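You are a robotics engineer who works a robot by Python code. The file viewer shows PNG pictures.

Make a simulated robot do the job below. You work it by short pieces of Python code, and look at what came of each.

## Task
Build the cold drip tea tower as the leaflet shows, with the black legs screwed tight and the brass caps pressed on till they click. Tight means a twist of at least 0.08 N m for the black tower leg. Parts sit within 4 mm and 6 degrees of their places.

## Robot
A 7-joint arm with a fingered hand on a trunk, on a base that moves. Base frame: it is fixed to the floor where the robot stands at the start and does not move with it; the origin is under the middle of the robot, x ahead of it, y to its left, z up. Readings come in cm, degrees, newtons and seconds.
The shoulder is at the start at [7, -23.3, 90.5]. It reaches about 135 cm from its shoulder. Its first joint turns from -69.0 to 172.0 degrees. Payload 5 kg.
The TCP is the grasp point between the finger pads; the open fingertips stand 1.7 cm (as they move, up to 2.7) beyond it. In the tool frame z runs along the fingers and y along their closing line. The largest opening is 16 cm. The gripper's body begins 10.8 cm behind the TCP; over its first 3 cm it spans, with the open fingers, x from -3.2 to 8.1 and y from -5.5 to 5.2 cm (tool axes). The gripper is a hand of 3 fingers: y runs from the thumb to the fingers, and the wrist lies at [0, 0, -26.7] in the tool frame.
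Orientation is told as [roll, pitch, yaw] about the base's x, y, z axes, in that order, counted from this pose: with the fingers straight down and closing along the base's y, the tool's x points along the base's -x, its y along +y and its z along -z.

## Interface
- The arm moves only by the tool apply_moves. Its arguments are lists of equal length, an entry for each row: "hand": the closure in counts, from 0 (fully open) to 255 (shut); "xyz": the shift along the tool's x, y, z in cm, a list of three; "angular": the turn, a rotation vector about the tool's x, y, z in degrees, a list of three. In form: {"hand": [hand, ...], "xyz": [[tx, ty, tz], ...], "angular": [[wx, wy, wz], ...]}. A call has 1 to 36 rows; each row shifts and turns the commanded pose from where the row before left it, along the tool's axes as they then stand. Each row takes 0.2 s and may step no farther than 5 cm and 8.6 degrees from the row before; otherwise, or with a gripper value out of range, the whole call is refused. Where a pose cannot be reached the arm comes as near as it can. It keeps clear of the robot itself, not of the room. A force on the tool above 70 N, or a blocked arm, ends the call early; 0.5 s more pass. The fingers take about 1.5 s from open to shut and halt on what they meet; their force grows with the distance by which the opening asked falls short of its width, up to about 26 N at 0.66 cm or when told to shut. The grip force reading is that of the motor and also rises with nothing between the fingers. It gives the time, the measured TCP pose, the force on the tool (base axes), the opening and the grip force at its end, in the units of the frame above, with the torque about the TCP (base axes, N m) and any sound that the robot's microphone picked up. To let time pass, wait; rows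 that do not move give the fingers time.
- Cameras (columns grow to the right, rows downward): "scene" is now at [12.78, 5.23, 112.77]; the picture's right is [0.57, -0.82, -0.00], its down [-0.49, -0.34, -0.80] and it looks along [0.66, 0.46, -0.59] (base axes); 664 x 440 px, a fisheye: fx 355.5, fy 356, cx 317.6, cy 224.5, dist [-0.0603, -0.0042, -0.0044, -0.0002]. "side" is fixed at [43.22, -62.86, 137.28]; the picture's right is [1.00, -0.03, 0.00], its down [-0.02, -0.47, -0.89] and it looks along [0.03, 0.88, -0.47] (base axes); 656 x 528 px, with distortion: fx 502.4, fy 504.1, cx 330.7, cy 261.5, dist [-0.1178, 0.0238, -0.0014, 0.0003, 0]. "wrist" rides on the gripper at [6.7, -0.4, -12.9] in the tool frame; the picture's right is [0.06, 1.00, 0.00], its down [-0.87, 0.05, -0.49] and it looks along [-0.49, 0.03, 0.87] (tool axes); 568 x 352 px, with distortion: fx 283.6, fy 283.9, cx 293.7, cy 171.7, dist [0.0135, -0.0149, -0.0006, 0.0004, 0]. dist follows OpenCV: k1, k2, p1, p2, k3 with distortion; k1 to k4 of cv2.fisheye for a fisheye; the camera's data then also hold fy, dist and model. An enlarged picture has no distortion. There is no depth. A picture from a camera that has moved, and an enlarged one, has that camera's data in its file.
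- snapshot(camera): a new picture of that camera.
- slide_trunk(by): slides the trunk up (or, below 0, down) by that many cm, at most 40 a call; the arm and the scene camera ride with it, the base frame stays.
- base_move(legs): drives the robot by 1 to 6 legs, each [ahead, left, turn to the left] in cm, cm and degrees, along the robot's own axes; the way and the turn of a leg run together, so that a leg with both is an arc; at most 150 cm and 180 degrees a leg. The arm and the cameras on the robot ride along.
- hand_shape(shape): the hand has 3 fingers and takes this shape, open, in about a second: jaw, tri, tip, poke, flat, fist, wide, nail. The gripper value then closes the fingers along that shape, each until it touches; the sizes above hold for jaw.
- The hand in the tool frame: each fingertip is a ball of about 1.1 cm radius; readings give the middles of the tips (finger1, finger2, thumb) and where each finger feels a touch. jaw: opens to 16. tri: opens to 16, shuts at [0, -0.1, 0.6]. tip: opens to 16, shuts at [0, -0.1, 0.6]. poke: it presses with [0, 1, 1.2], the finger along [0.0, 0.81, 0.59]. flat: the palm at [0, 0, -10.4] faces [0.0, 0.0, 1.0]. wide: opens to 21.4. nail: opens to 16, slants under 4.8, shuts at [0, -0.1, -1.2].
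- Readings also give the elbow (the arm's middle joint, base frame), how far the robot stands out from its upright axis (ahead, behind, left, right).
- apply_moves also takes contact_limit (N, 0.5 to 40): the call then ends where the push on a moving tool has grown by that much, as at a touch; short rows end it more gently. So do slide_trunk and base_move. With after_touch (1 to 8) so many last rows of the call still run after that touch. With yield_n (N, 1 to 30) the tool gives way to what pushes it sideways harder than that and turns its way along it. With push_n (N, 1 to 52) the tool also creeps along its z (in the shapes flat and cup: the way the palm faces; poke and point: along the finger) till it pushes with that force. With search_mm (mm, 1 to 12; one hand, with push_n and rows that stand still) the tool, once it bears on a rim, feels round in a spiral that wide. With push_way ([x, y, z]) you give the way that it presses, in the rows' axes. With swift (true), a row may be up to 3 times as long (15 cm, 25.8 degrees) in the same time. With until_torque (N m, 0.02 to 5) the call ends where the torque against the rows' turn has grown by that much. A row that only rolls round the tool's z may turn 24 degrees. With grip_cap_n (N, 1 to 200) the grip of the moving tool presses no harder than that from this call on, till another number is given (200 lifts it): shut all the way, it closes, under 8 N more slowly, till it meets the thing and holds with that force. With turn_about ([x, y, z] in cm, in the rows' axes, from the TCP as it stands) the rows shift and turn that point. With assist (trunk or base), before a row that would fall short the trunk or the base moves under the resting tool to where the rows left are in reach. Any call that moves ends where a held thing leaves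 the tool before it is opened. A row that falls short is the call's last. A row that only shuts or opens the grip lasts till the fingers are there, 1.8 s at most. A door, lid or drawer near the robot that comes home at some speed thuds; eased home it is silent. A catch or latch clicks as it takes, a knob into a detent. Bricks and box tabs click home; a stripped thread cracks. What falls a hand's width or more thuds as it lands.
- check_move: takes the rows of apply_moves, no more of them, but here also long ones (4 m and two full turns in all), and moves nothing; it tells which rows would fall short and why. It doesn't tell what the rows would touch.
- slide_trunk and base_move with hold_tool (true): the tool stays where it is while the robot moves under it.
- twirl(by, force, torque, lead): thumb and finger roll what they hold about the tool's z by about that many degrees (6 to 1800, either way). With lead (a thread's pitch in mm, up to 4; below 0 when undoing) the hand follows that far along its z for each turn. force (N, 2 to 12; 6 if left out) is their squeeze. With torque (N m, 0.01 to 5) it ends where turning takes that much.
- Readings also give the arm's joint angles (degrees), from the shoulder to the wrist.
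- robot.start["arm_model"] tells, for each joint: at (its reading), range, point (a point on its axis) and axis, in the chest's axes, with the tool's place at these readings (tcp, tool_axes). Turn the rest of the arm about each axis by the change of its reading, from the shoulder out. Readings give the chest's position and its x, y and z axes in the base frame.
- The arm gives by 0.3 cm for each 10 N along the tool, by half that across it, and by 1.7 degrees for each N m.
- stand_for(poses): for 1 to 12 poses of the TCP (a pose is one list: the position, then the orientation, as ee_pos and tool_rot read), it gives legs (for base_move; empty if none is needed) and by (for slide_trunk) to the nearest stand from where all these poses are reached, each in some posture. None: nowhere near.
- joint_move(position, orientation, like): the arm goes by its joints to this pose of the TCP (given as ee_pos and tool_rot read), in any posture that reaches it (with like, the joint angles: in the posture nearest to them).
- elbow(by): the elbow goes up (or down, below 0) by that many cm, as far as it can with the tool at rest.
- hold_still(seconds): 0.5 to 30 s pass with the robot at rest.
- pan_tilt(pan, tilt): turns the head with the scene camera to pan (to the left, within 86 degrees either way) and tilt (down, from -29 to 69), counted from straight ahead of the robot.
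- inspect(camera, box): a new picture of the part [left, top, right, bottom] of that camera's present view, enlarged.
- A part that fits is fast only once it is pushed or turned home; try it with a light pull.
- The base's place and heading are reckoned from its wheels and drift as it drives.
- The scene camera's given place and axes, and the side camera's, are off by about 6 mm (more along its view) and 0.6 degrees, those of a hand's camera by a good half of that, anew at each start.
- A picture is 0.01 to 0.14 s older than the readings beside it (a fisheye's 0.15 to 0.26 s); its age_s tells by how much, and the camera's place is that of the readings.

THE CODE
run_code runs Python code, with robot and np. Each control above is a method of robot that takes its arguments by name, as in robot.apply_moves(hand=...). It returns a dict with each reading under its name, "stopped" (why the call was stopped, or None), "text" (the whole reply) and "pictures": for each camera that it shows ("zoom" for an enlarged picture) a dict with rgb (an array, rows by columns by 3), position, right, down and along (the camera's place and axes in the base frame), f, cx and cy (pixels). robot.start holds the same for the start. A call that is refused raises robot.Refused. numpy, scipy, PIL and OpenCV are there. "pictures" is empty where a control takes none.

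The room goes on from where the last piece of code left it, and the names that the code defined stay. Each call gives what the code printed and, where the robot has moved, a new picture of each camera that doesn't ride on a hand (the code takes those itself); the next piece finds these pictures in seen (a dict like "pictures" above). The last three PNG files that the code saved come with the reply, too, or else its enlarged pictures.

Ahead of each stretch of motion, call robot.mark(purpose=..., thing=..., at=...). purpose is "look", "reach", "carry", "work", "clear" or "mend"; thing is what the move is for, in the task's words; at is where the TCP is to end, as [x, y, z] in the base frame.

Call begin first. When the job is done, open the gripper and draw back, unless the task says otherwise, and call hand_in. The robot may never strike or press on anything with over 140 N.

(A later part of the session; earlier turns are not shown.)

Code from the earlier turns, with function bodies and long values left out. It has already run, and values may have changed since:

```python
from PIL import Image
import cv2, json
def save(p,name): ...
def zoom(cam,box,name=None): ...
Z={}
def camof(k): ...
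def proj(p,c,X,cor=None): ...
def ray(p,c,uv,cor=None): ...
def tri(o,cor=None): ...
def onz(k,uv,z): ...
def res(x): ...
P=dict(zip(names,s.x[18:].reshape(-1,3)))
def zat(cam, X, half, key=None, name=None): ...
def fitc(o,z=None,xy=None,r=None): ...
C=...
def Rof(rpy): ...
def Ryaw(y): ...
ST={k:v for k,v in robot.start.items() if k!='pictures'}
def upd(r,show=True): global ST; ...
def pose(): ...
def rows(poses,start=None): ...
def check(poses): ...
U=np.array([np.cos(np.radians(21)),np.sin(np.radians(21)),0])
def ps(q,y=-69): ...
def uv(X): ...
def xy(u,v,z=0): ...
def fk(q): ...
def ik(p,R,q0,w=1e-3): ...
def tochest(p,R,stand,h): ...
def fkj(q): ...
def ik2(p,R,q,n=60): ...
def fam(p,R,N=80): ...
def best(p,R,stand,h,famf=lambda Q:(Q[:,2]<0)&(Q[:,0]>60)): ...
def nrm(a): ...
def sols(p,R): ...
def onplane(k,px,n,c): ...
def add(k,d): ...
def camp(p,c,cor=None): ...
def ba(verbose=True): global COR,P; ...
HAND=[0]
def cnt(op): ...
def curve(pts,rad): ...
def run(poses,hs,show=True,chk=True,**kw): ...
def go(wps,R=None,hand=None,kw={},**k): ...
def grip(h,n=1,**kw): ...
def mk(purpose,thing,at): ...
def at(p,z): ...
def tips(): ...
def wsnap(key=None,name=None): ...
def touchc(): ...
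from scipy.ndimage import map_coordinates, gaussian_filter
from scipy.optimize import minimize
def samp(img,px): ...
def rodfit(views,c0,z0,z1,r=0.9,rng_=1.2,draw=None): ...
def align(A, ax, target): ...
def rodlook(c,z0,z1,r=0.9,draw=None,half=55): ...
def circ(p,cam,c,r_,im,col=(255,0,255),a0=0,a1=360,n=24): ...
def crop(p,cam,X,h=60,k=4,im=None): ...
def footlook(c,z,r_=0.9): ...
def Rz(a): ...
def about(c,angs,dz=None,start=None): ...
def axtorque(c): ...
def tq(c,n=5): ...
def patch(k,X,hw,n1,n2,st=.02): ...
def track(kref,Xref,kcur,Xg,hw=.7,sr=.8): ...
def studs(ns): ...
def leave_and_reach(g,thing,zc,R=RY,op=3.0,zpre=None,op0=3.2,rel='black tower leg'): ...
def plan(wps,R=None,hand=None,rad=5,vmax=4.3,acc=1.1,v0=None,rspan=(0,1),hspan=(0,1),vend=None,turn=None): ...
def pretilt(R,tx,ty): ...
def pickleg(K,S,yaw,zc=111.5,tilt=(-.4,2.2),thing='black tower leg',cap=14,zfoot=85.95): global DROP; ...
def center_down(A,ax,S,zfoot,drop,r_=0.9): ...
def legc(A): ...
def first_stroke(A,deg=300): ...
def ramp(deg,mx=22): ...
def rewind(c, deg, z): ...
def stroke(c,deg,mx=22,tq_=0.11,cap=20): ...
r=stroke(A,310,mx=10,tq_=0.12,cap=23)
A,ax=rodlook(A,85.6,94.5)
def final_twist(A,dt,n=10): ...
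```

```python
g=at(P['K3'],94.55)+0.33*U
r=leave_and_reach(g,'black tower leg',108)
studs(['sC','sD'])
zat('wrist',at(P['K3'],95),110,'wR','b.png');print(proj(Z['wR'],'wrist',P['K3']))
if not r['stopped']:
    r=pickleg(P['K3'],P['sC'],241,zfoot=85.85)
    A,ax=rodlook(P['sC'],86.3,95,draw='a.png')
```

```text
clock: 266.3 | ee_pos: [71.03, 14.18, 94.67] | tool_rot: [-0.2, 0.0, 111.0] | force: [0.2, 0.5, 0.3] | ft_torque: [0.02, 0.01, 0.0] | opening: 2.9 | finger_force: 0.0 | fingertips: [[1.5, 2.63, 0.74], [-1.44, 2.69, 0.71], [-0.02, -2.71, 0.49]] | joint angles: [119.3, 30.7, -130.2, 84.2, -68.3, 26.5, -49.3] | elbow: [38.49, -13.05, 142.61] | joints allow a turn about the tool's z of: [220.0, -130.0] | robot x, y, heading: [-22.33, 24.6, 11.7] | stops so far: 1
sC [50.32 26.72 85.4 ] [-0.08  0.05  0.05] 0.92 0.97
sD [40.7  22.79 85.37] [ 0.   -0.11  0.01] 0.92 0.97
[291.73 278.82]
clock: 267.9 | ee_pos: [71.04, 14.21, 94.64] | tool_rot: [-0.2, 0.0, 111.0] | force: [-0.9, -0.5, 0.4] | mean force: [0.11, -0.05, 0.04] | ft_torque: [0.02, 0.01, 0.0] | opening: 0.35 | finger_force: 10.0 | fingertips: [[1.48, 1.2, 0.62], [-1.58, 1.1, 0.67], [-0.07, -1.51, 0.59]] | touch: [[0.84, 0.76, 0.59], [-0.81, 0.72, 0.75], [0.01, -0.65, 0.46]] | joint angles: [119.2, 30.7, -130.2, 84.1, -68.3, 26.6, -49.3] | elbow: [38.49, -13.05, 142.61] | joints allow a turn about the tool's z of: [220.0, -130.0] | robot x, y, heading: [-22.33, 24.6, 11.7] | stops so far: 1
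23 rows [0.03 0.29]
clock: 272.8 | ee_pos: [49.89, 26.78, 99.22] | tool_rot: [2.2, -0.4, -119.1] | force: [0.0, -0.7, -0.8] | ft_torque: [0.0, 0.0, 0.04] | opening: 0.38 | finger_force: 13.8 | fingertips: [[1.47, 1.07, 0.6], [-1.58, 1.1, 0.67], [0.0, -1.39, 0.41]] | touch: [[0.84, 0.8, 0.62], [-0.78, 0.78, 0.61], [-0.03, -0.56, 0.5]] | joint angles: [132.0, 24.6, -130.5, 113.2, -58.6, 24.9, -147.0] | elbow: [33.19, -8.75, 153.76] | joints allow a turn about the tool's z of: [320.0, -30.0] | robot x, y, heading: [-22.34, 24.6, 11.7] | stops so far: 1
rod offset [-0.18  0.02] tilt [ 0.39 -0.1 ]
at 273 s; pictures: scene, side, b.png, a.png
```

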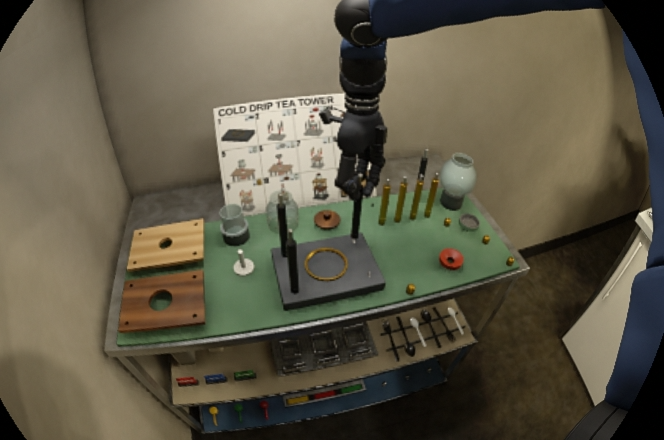

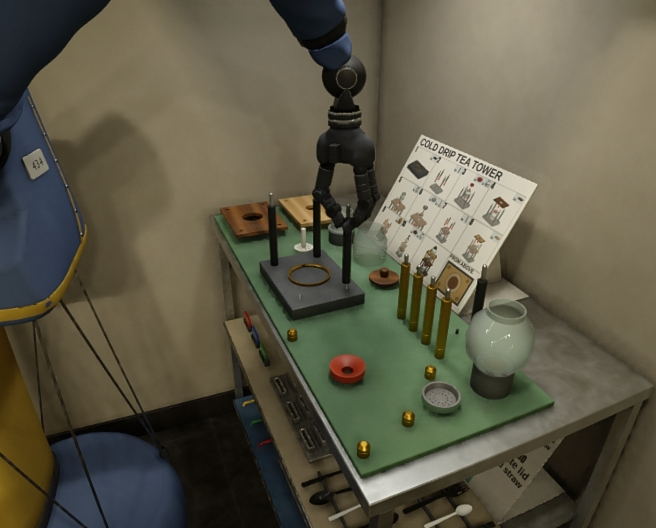

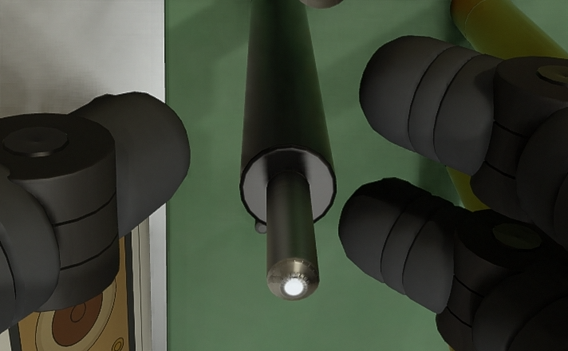

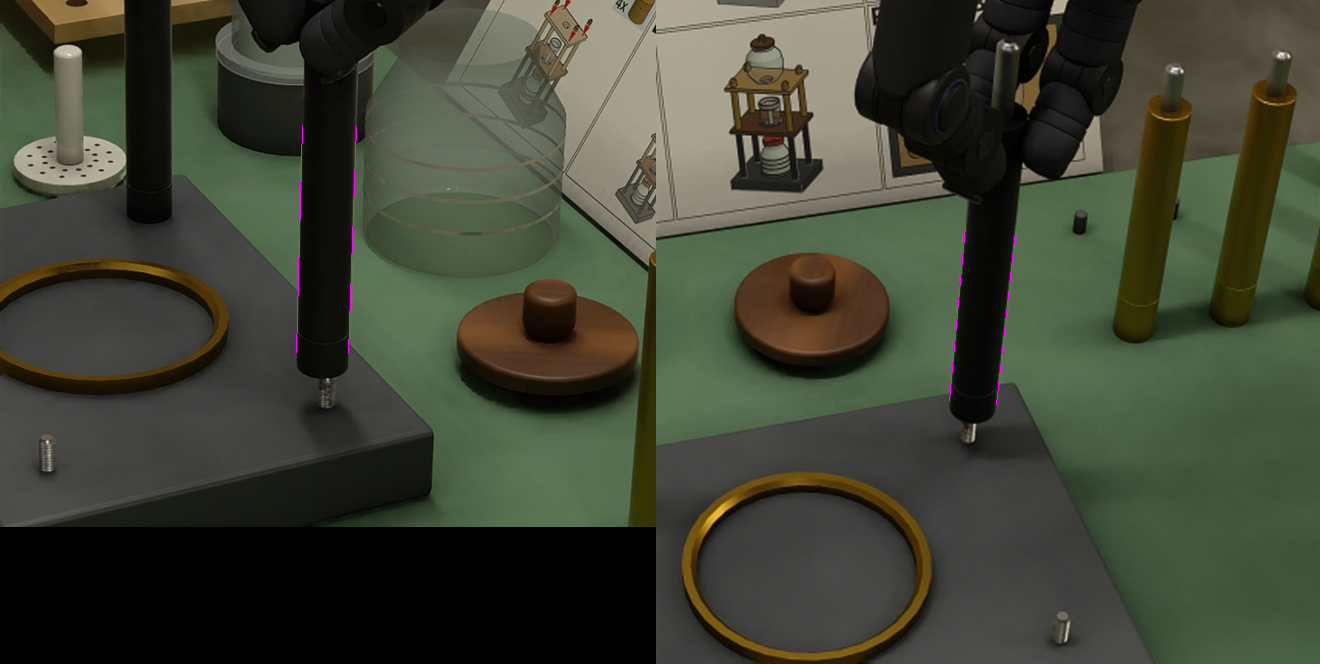

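```python
def seat_rod(A,ax,S,ztop,zend,drop,lim=4,step=.15):
    p,R=pose();foot=A+ax*(p[2]-drop-A[2]);q=p+at(S,ztop+.25)-foot;n=int(np.ceil((ztop+.25-zend)/step))
    poses=[(at(q,(p[2]+q[2])/2),R),(q,R)]+[(q-[0,0,step*i],R) for i in range(1,n+1)]
    r=run(poses,[HAND[0]]*len(poses),contact_limit=lim);print('foot z',round(pose()[0][2]-drop,2));return r
mk('carry','black tower leg',pose()[0]+at(P['sC']-A,-1.5))
r=seat_rod(A,ax,P['sC'],85.35,84.15,DROP)
A,ax=rodlook(P['sC'],85.6,94.5,draw='a.png')
```

```text
clock: 275.1 | ee_pos: [50.11, 27.03, 97.8] | tool_rot: [2.3, -0.2, -119.0] | force: [-1.3, 3.3, -1.8] | ft_torque: [0.07, 0.01, -0.02] | opening: 0.41 | finger_force: 13.9 | fingertips: [[1.47, 1.07, 0.6], [-1.46, 1.0, 0.7], [0.04, -1.51, 0.37]] | touch: [[0.83, 0.74, 0.59], [-0.8, 0.68, 0.53], [-0.02, -0.61, 0.51]] | joint angles: [128.9, 26.0, -127.8, 113.0, -61.3, 22.8, -147.8] | elbow: [34.56, -9.86, 151.36] | joints allow a turn about the tool's z of: [320.0, -30.0] | robot x, y, heading: [-22.34, 24.6, 11.8] | stops so far: 1 | stopped in row 9: the force on the tool changed by as much as was asked; the commanded pose now lies on the row's line, as far along as the tool got
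foot z 84.61
rod offset [-0.01  0.08] tilt [ 0.09 -0.1 ]
at 275 s; pictures: scene, side, a.png
```

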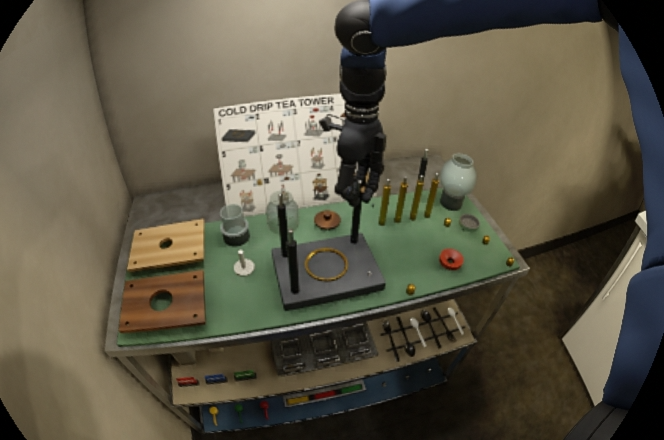

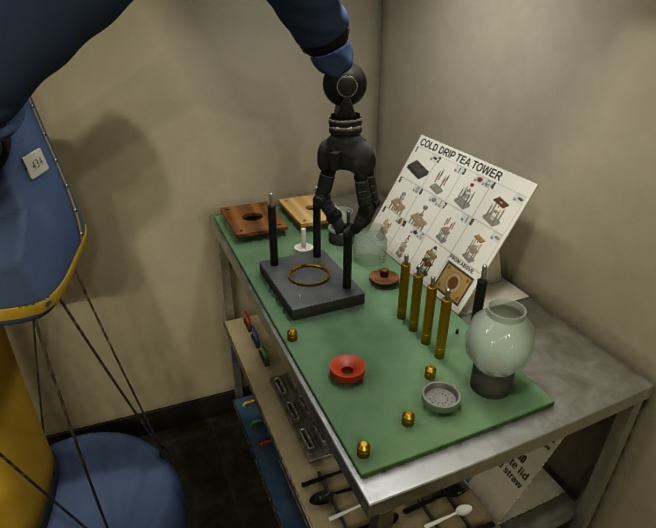

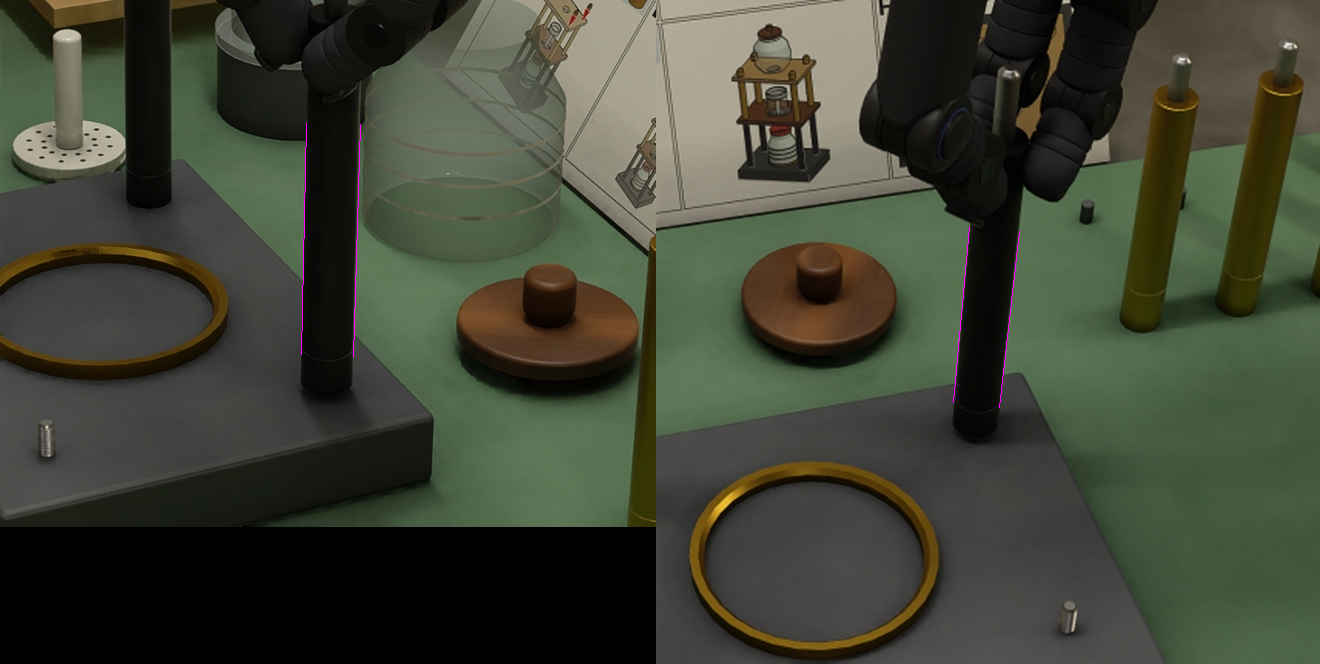

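```python
YC=0.4
def first_stroke(A,deg=300,sink=.15):
    n=36;a=-np.linspace(0,deg,n+1)[1:];p,R=pose();tc,_=touchc();c=at(p+R@np.r_[tc,.5],0)*.7+.3*at(A,0)
    F=np.array(ST['force']);st=(p+at(F,0)*.03-[0,0,sink],R)
    r=run(about(c,a,dz=a/360*.1,start=st),[255]*n,chk=False,show=False,until_torque=0.14);print('F',ST['force'],ST['ee_pos'],ST['joint angles'],r['stopped']);return r
def rewind(c,deg,z):
    p,R=pose();Q=Ryaw(ST['tool_rot'][2]);q=at(c,z)-YC*Q[:,1];h=cnt(2.6);st=ramp(deg);o=np.array([0,YC,0])
    xs,ws=rows([(p+R@o,R),(q+Q@o,Q)],start=(p+R@o,R))
    r=upd(robot.apply_moves(hand=[h]*(2+len(st)),xyz=xs+[[0,0,0]]*len(st),angular=ws+[[0,0,-float(a)] for a in st],turn_about=[0,YC,0]),False);HAND[0]=h;return r
def stroke(c,deg,mx=22,tq_=0.11,cap=20):
    p,R=pose();q=at(c,p[2])-YC*R[:,1]
    run([(q,R)],[255],show=False,chk=False,grip_cap_n=cap);st=ramp(deg,mx);j0=ST['joint angles'][6];F=np.array(ST['force']);print('F',F,end=' ')
    R=pose()[1];tc=np.array([0,YC])
    if all(isinstance(t,(list,tuple,np.ndarray)) for t in ST.get('touch',[None])): tc=.4*tc+.6*touchc()[0]
    xs=[[0,0,float(a)/3600] for a in st];xs[0]=(np.array(xs[0])+R.T@at(F,0)*.025).tolist()
    r=upd(robot.apply_moves(hand=[255]*len(st),xyz=xs,angular=[[0,0,float(a)] for a in st],turn_about=[float(tc[0]),float(tc[1]),0],until_torque=tq_),False)
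    print(tc,'turned',round(ST['joint angles'][6]-j0),'F',ST['force'],'T',ST['ft_torque'],round(axtorque(c),3),ST['ee_pos'],ST['joint angles'],r['stopped'],[l for l in r['text'].split('\n') if 'sound' in l or 'heard' in l]);return r
def screw(A):
    mk('work','black tower leg',pose()[0]-[0,0,.5])
    r=first_stroke(A)
    for i in range(2):
        if r['stopped']: return A
        A,ax=rodlook(A,85.6,94.5);rewind(A,ST['joint angles'][6]+160,97.2-.1*i);r=stroke(A,315,cap=16)
    if r['stopped']: return A
    A,ax=rodlook(A,85.6,94.5);rewind(A,min(250,ST['joint angles'][6]+160),97.0);r=stroke(A,245,mx=9,tq_=0.14,cap=25)
    A,ax=rodlook(A,85.6,94.5)
    if r['stopped']: tq(A,3)
    return A
A=screw(A);footlook(A,84.12)
```

```text
F [-0.3, 2.0, -1.3] [49.95, 26.53, 97.79] [121.7, 31.7, -116.9, 113.4, -70.2, 18.4, 149.9] None
rod offset [-0.   -0.01] tilt [-0.01 -0.1 ]
F [-0.6  0.9 -0.4] [0.  0.4] turned 308 F [-5.9, -0.6, 0.5] T [0.03, 0.01, 0.03] 0.026 [49.9, 26.68, 97.1] [119.5, 31.3, -115.1, 111.4, -72.8, 19.8, 153.7] None []
rod offset [-0.   -0.01] tilt [0. 0.]
F [0.3 0.2 0.2] [0.  0.4] turned 309 F [1.9, -1.4, -1.0] T [0.0, 0.0, 0.0] 0.008 [49.95, 26.62, 96.84] [118.6, 31.6, -113.7, 111.8, -74.0, 18.7, 155.3] None []
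rod offset [-0.01  0.02] tilt [ 0.1 -0. ]
F [-1.3  2.9 -0.5] [0.11 0.47] turned 173 F [1.0, -3.6, 0.5] T [0.01, 0.07, 0.09] 0.09 [50.43, 26.26, 96.92] [119.6, 31.6, -115.7, 110.9, -72.5, 20.0, 82.3] stopped in row 22: the torque grew by the amount asked; the commanded pose is now the measured one []
rod offset [0.02 0.03] tilt [-0.09  0.1 ]
[0.07 0.03 0.07] 0.05624517166628257
at 315 s; pictures: scene, side, a.png
```

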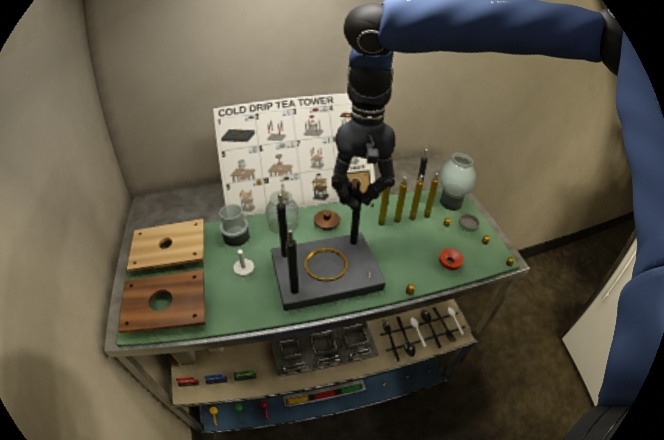

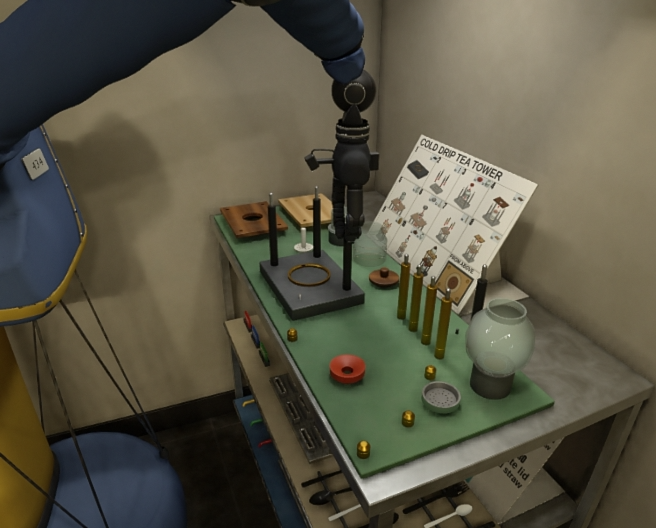

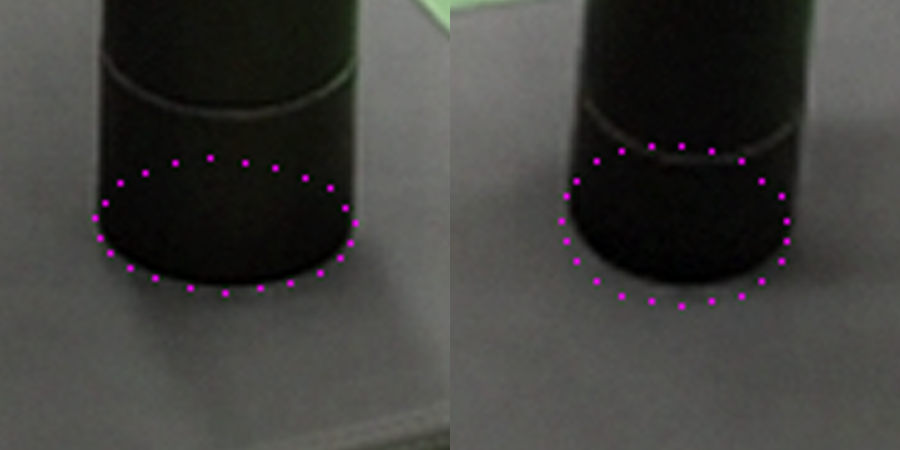

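```python
mk('work','black tower leg',pose()[0])
t=final_twist(A,0.10)
```

```text
c [50.27 26.86  0.  ] [50.31 26.81 85.6 ]
clock: 316.0 | ee_pos: [50.4, 26.22, 96.9] | tool_rot: [0.3, 0.4, 3.6] | force: [-1.2, -2.6, 1.0] | ft_torque: [0.01, 0.09, 0.19] | opening: 0.51 | finger_force: 25.4 | fingertips: [[1.5, 1.38, 0.63], [-1.43, 0.43, 0.33], [-0.01, -1.14, 0.26]] | touch: [[0.93, 1.12, 0.57], [-0.85, 0.61, 0.27], [0.02, -0.17, 0.29]] | joint angles: [119.6, 31.8, -115.5, 110.8, -72.5, 20.2, 84.8] | elbow: [37.46, -13.68, 143.35] | joints allow a turn about the tool's z of: [90.0, -260.0] | robot x, y, heading: [-22.34, 24.6, 11.7] | stops so far: 1 | stopped in row 3: the torque grew by the amount asked; the commanded pose is now the measured one
[0.12 0.15 0.16] 0.1413933867940098
at 318 s; pictures: scene, side
```

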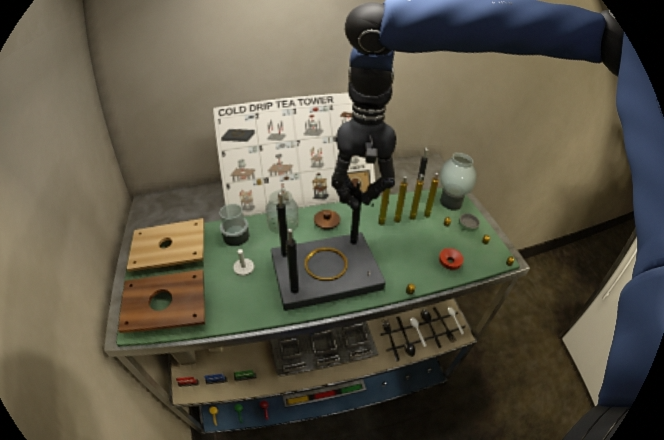

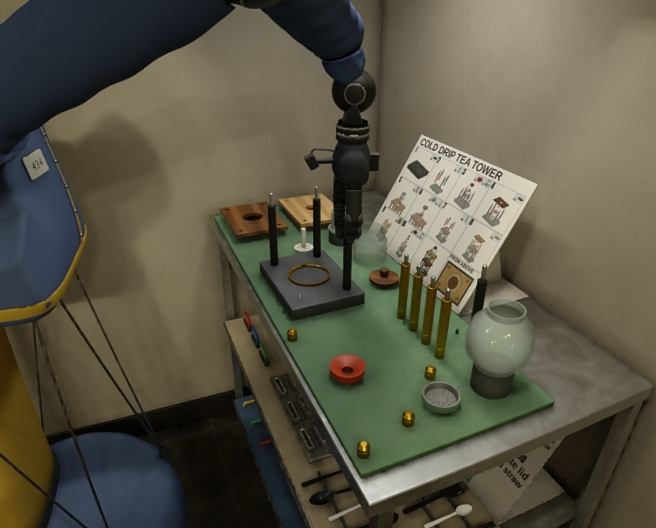

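```python
g=at(P['K4'],94.55)+0.33*U
r=leave_and_reach(g,'black tower leg',108)
studs(['sD'])
zat('wrist',at(P['K4'],95),110,'wR','b.png');print(proj(Z['wR'],'wrist',P['K4']))
if not r['stopped']:
    r=pickleg(P['K4'],P['sD'],252,zfoot=85.85)
    A,ax=rodlook(P['sD'],86.3,95,draw='a.png')
```

```text
clock: 323.4 | ee_pos: [72.8, 10.11, 94.8] | tool_rot: [-0.1, 0.2, 111.4] | force: [-0.2, -0.2, 0.1] | ft_torque: [-0.03, 0.01, 0.0] | opening: 3.16 | finger_force: 0.1 | fingertips: [[1.48, 2.61, 0.64], [-1.57, 2.61, 0.53], [-0.03, -2.81, 0.52]] | joint angles: [119.1, 32.4, -131.3, 81.5, -69.1, 27.0, -54.3] | elbow: [37.87, -15.11, 142.17] | joints allow a turn about the tool's z of: [230.0, -120.0] | robot x, y, heading: [-22.34, 24.6, 11.7] | stops so far: 1
sD [40.69 22.82 85.37] [-0.01 -0.09  0.02] 0.94 0.98
[295.2  281.18]
clock: 325.7 | ee_pos: [72.8, 10.1, 94.76] | tool_rot: [-0.1, 0.2, 111.4] | force: [-0.1, 0.3, 0.4] | mean force: [-0.08, -0.07, 0.09] | ft_torque: [-0.01, 0.0, 0.01] | opening: 0.7 | finger_force: 13.8 | fingertips: [[1.55, 1.07, 0.62], [-1.47, 1.19, 0.52], [-0.07, -1.41, 0.32]] | touch: [[0.73, 0.8, 0.7], [-0.82, 0.9, 0.56], [0.01, -0.46, 0.39]] | joint angles: [119.1, 32.4, -131.4, 81.5, -69.1, 27.0, -54.3] | elbow: [37.87, -15.11, 142.17] | joints allow a turn about the tool's z of: [230.0, -120.0] | robot x, y, heading: [-22.33, 24.6, 11.7] | stops so far: 1
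25 rows [-0.07  0.42]
clock: 331.3 | ee_pos: [40.18, 23.09, 99.18] | tool_rot: [2.2, -0.5, -108.1] | force: [-0.4, 0.6, -2.3] | ft_torque: [-0.01, -0.01, -0.03] | opening: 0.64 | finger_force: 14.5 | fingertips: [[1.55, 1.07, 0.62], [-1.47, 1.19, 0.52], [-0.07, -1.41, 0.32]] | touch: [[0.73, 0.88, 0.59], [-0.81, 0.86, 0.63], [0.04, -0.51, 0.42]] | joint angles: [134.2, 30.8, -126.7, 127.4, -60.7, 20.9, -150.0] | elbow: [31.15, -14.38, 153.51] | joints allow a turn about the tool's z of: [320.0, -20.0] | robot x, y, heading: [-22.34, 24.6, 11.7] | stops so far: 1
rod offset [-0.11 -0.4 ] tilt [0.13 1.87]
at 331 s; pictures: scene, side, b.png, a.png
```

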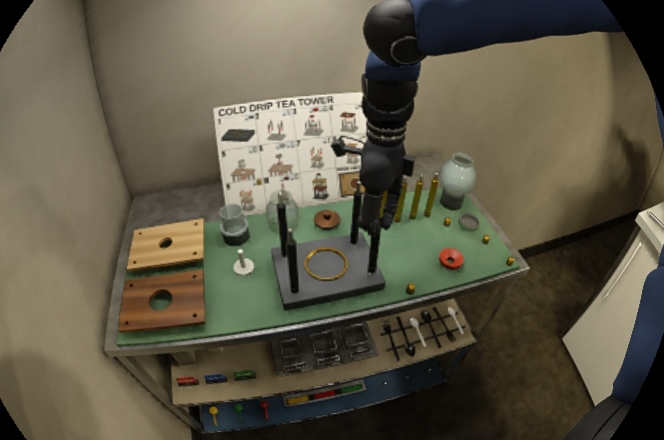

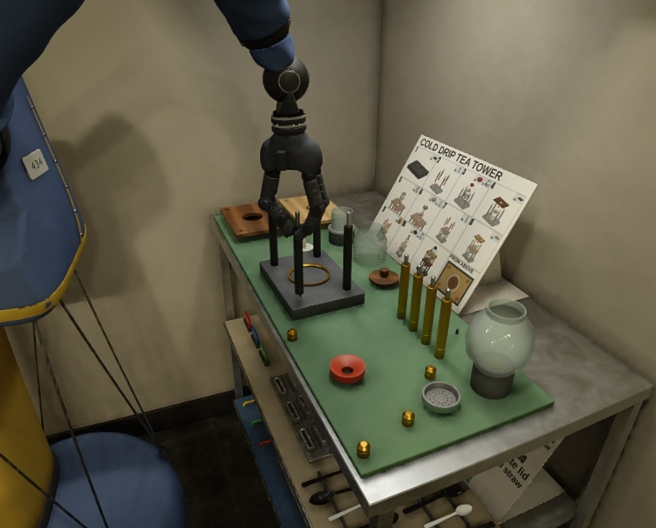

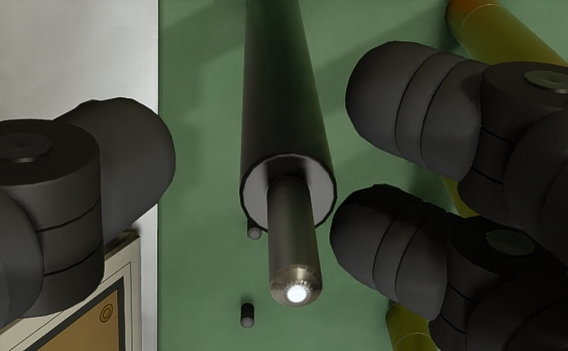

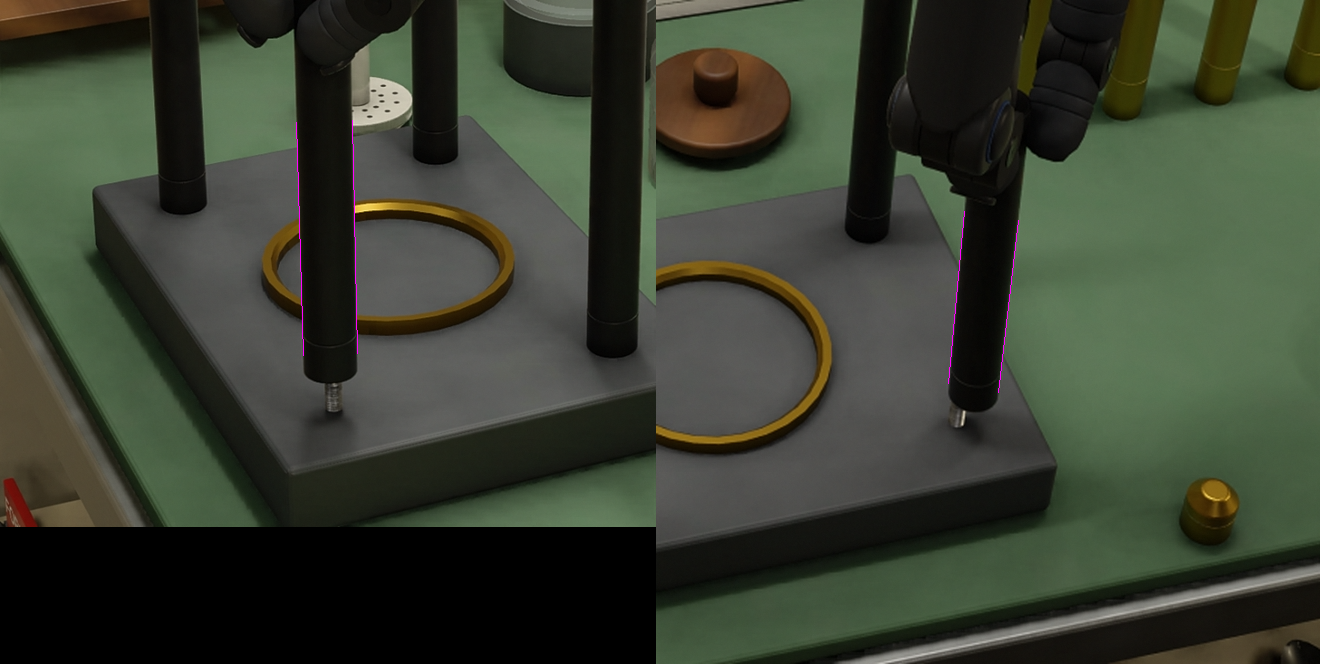

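```python
def seat_rod(A,ax,S,ztop,zend,drop,lim=4,step=.15):
    p,R=pose();foot=A+ax*(p[2]-drop-A[2]);q,Q=align(foot,ax,at(S,ztop+.25));n=int(np.ceil((ztop+.25-zend)/step))
    poses=[(at(q,(p[2]+q[2])/2),Q),(q,Q)]+[(q-[0,0,step*i],Q) for i in range(1,n+1)]
    r=run(poses,[HAND[0]]*len(poses),contact_limit=lim);print('foot z',round(pose()[0][2]-drop,2));return r
mk('carry','black tower leg',pose()[0]+at(P['sD']-A,-1.5))
r=seat_rod(A,ax,P['sD'],85.35,84.15,DROP)
A,ax=rodlook(P['sD'],85.6,94.5,draw='a.png')
```

```text
clock: 334.0 | ee_pos: [40.34, 22.99, 97.83] | tool_rot: [1.8, 1.4, -108.1] | force: [0.8, 0.2, -1.6] | ft_torque: [0.01, -0.01, 0.01] | opening: 0.63 | finger_force: 13.7 | fingertips: [[1.55, 1.07, 0.62], [-1.47, 1.19, 0.52], [-0.07, -1.41, 0.32]] | touch: [[0.79, 0.78, 0.51], [-0.83, 0.71, 0.59], [-0.03, -0.53, 0.38]] | joint angles: [132.9, 32.3, -126.8, 128.1, -59.5, 18.6, -150.1] | elbow: [31.89, -16.05, 152.18] | joints allow a turn about the tool's z of: [320.0, -20.0] | robot x, y, heading: [-22.34, 24.6, 11.7] | stops so far: 1 | stopped in row 11: the force on the tool changed by as much as was asked; the commanded pose now lies on the row's line, as far along as the tool got
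foot z 84.52
rod offset [-0.06  0.04] tilt [ 0.29 -0.12]
at 334 s; pictures: scene, side, a.png
```

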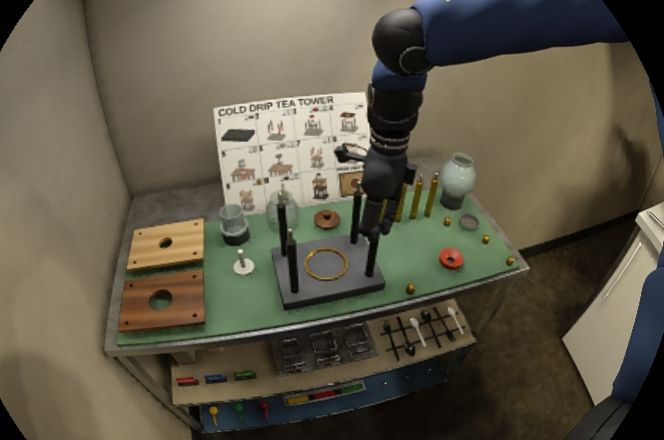

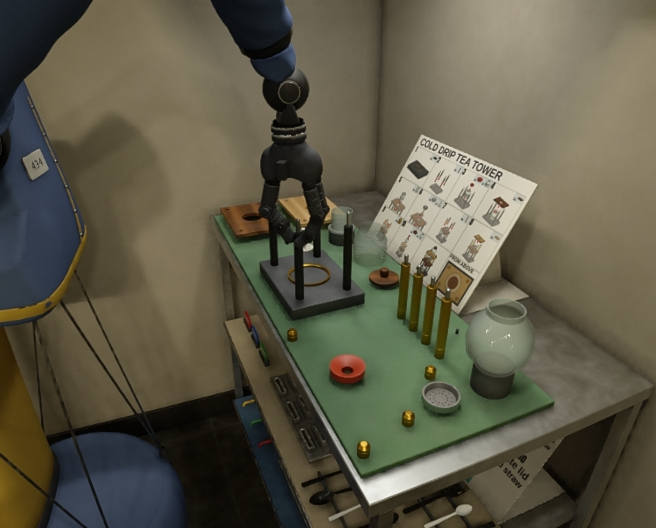

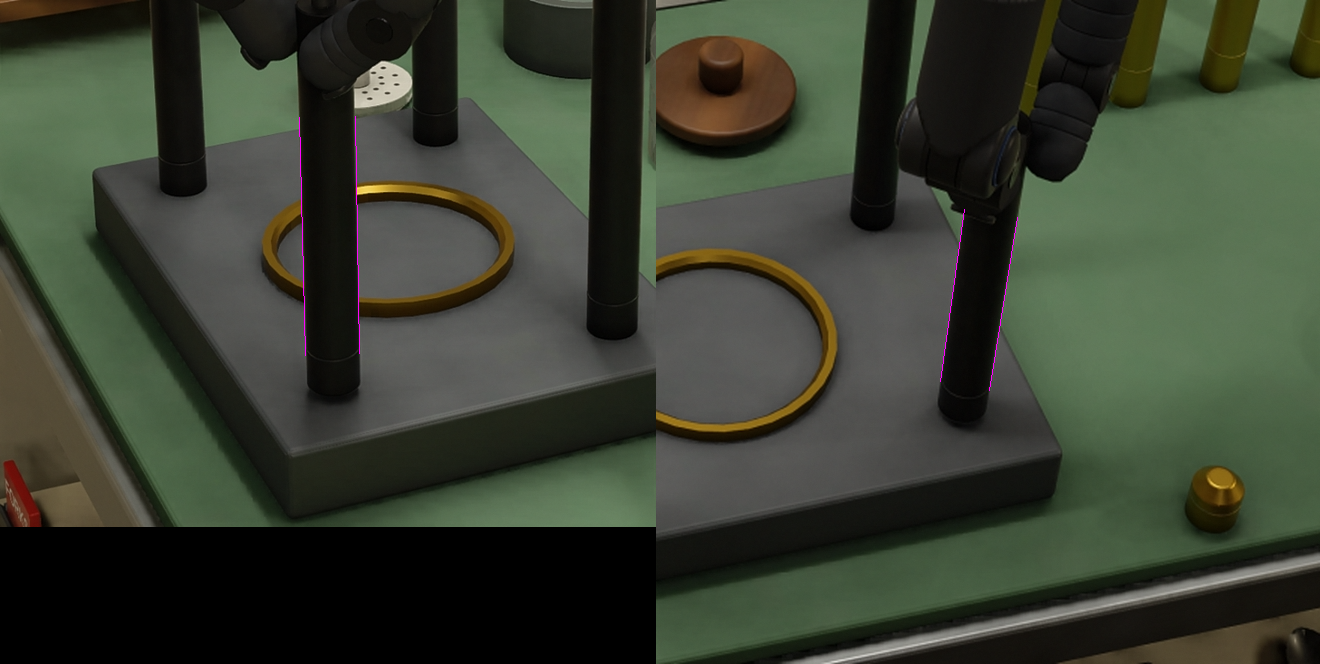

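```python
def screw(A):
    mk('work','black tower leg',pose()[0]-[0,0,.5])
    r=first_stroke(A)
    for i in range(2):
        if r['stopped']: return A,False
        A,ax=rodlook(A,85.6,94.5);rewind(A,ST['joint angles'][6]+160,97.2-.1*i);r=stroke(A,315,cap=16)
    if r['stopped']: return A,False
    A,ax=rodlook(A,85.6,94.5);rewind(A,min(250,ST['joint angles'][6]+160),97.0);r=stroke(A,245,mx=9,tq_=0.12,cap=25)
    A,ax=rodlook(A,85.6,94.5)
    return A,bool(r['stopped'])
A,ok=screw(A)
if ok: t=final_twist(A,0.10)
footlook(A,84.12)
```

```text
F [2.0, -1.5, -3.0] [40.38, 22.55, 97.72] [121.8, 38.7, -112.1, 126.9, -72.1, 17.8, 146.8] None
rod offset [ 0.02 -0.  ] tilt [0. 0.]
F [ 0.5 -0.6 -0.2] [0.  0.4] turned 313 F [1.8, 1.0, 0.2] T [0.06, -0.01, 0.04] 0.043 [40.36, 22.5, 97.07] [121.7, 37.3, -113.1, 126.5, -72.5, 17.7, 155.6] None []
rod offset [-0.    0.02] tilt [-0.09 -0.09]
F [-0.3 -0.4  1.2] [0.  0.4] turned 313 F [-5.5, -2.6, 1.2] T [-0.02, -0.01, -0.01] -0.011 [40.28, 22.68, 96.94] [121.8, 36.4, -113.8, 126.0, -72.5, 18.1, 154.9] None []
rod offset [ 0.   -0.02] tilt [ 0.1  -0.11]
F [-0.5  4.3 -0.6] [-0.05  0.44] turned 177 F [-1.0, -2.4, 1.2] T [0.02, -0.03, 0.05] 0.042 [40.73, 22.27, 96.88] [123.5, 36.6, -116.3, 126.1, -70.1, 18.0, 83.0] stopped in row 22: the torque grew by the amount asked; the commanded pose is now the measured one []
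rod offset [-0.  0.] tilt [0.09 0.09]
c [40.64 22.88  0.  ] [40.64 22.85 85.6 ]
clock: 373.4 | ee_pos: [40.7, 22.22, 96.87] | tool_rot: [0.4, -0.3, 12.2] | force: [-0.9, -1.1, 0.8] | ft_torque: [0.02, -0.01, 0.03] | opening: 0.49 | finger_force: 25.3 | fingertips: [[1.52, 0.61, 0.39], [-1.51, 1.41, 0.42], [0.02, -1.17, 0.46]] | touch: [[0.79, 0.67, 0.19], [-0.88, 1.0, 0.51], [-0.02, -0.27, 0.37]] | joint angles: [123.2, 36.9, -115.8, 126.3, -70.4, 17.7, 86.3] | elbow: [35.0, -18.91, 145.04] | joints allow a turn about the tool's z of: [80.0, -260.0] | robot x, y, heading: [-22.33, 24.6, 11.8] | stops so far: 1 | stopped in row 4: the torque grew by the amount asked; the commanded pose is now the measured one
[0.04 0.04 0.02] 0.03497826439039067
at 375 s; pictures: scene, side, a.png
```

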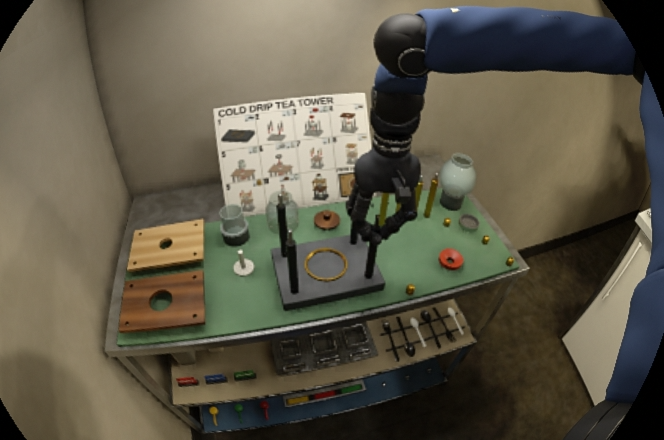

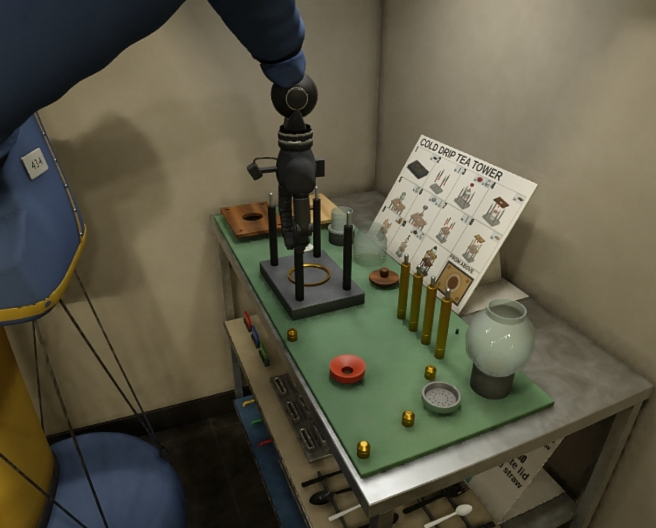

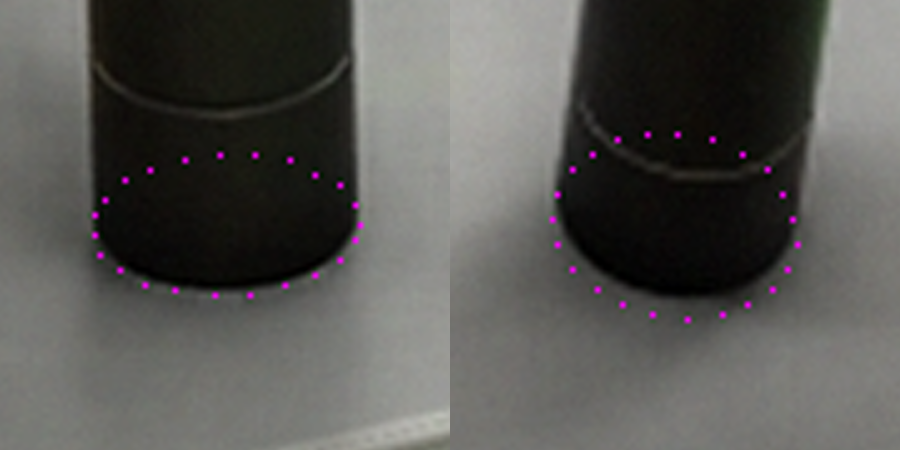

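```python
mk('work','black tower leg',pose()[0])
c=legc(A)
for i in range(4):
    r=run(about(c,-1.5*np.arange(1,4)),[255]*3,chk=False)
    t=tq(c,2)
    if t>0.115: break
```

```text
clock: 375.8 | ee_pos: [40.76, 22.33, 96.84] | tool_rot: [0.6, -0.3, 7.8] | force: [-1.5, -1.4, 0.7] | ft_torque: [0.03, -0.02, 0.18] | opening: 0.53 | finger_force: 25.3 | fingertips: [[1.46, 0.54, 0.38], [-1.51, 1.41, 0.42], [0.02, -1.17, 0.46]] | touch: [[0.8, 0.65, 0.32], [-0.92, 1.0, 0.62], [-0.02, -0.31, 0.47]] | joint angles: [122.9, 37.2, -115.4, 126.4, -70.6, 17.5, 90.7] | elbow: [34.97, -19.12, 144.86] | joints allow a turn about the tool's z of: [80.0, -260.0] | robot x, y, heading: [-22.34, 24.6, 11.7] | stops so far: 1
[0.17 0.17] 0.17061819822076357
at 377 s; pictures: scene, side
```

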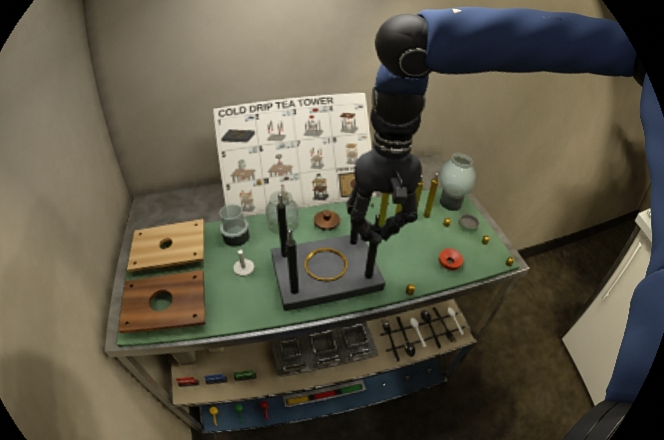

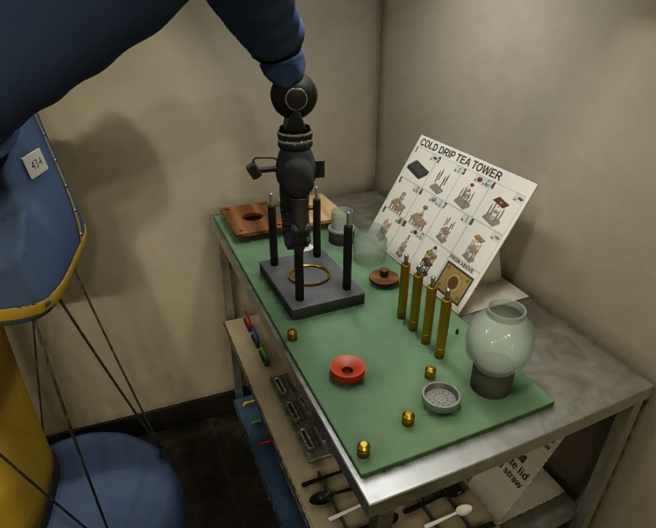

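```python
FC={n:fitc(C[n])[0] for n in C}
for n in FC: print(n,FC[n])
def edgefit(views,circles,c0,sr=.6,free_z=False,draw=None,st=.05,ax=None):
    # circles: list of (z, r[, a0, a1]) coaxial; finds the xy (and z) shift with the strongest edges along them
    Gs=[]
    for k in views:
        img=gaussian_filter(np.sqrt(Z[k]['rgb'].astype(float)),(.9,.9,0));Gs.append((np.gradient(img,axis=1),np.gradient(img,axis=0)))
    def pts(d,cc,k):
        o,_=camp(Z[k],camof(k));a0=np.arctan2(*(o-c0)[1::-1]);rg=cc[2:] if len(cc)>2 else(-180,180)
        a=a0+np.radians(np.linspace(rg[0],rg[1],72));return at(c0,cc[0])+d+cc[1]*np.c_[np.cos(a),np.sin(a),0*a]
    def sc(d):
        s=0
        for k,(gx,gy) in zip(views,Gs):
            for cc in circles:
                px=proj(Z[k],camof(k),pts(d,cc,k));t=nrm(np.gradient(px,axis=0))
                g=np.linalg.norm(samp(gx,px)*t[:,1:2]-samp(gy,px)*t[:,0:1],axis=1);s+=np.sqrt(g).mean()
        return s
    g=np.arange(-sr,sr+.01,.1);b_=max(([x,y,0] for x in g for y in g),key=lambda d:sc(np.array(d)))
    n=3 if free_z else 2
    o_=minimize(lambda x:-sc(np.r_[x,0][:3]),b_[:n],method='Nelder-Mead',options=dict(initial_simplex=np.array(b_[:n])+np.r_[np.zeros((1,n)),np.eye(n)*.06],xatol=.005));d=np.r_[o_.x,0][:3]
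    if draw:
        ims=[]
        for k in views:
            im=np.clip(Z[k]['rgb']*1.3,0,255).astype(np.uint8).copy()
            for cc in circles:
                for u,v in proj(Z[k],camof(k),pts(d,cc,k))[::2]: cv2.circle(im,(int(round(u)),int(round(v))),1,(255,0,255),-1)
            ims.append(im)
        H=max(i.shape[0] for i in ims);Image.fromarray(np.concatenate([np.pad(i,((0,H-i.shape[0]),(0,0),(0,0))) for i in ims],1)).save(draw)
    return at(c0,0)+d
def legpos(ns='ABCD',z0=86,z1=94):
    out={}
    for n in ns:
        zat('side',at(P['s'+n],90),55,'dR');zat('scene',at(P['s'+n],90),55,'sR');A,ax=rodfit(['dR','sR'],P['s'+n],z0,z1,rng_=.9);out[n]=A+ax*(z1-z0)/2;print(n,out[n],np.degrees(ax[:2]))
    return out
zat('side',[42.5,32.3,85],55,'dT');zat('scene',[42.5,32.3,85],55,'sT')
ring=edgefit(['dT','sT'],[(FC['ring'][2],FC['ring'][3])],np.array([42.5,32.3,0]),draw='a.png');print('ring',ring)
print(legpos())
zat('side',at(FC['car_bot'],86),55,'dT');zat('scene',at(FC['car_bot'],86),55,'sT')
car=edgefit(['dT','sT'],[(FC['car_top'][2],FC['car_top'][3]),(81.5,4.05,-85,85)],at(FC['car_bot'],0),sr=.3,draw='b.png');print('car',car)
```

```text
glass_top [50.76 55.78 89.82  2.81]
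flange [50.74 55.8  85.17  3.51]
holder_bot [50.66 55.81 81.62  3.42]
filter [40.98 50.86 82.08  2.4 ]
car_top [57.01 44.96 90.23  2.81]
car_bot [57.   45.05 81.59  4.04]
lid [59.11 34.02 82.74  3.4 ]
globe_top [72.61 -0.88 96.64  2.97]
gh_bot [72.68 -0.79 81.46  3.38]
gh_top [72.61 -0.72 86.09  3.15]
g_inner [72.6  -0.78 85.99  1.89]
sieve [63.25 -4.47 83.24  2.96]
funnel [48.98  2.9  83.34  3.  ]
ring [42.71 32.29 84.71  4.62]
ring [42.61 32.25  0.  ]
A [34.59 37.66 90.  ] [0.11 0.03]
B [44.24 41.59 90.  ] [0.22 0.17]
C [50.3  26.79 90.  ] [-0.08  0.32]
D [40.66 22.85 90.  ] [ 0.22 -0.02]
{'A': array([34.59, 37.66, 90.  ]), 'B': array([44.24, 41.59, 90.  ]), 'C': array([50.3 , 26.79, 90.  ]), 'D': array([40.66, 22.85, 90.  ])}
car [57.01 45.05  0.  ]
at 377 s; pictures: a.png, b.png
```

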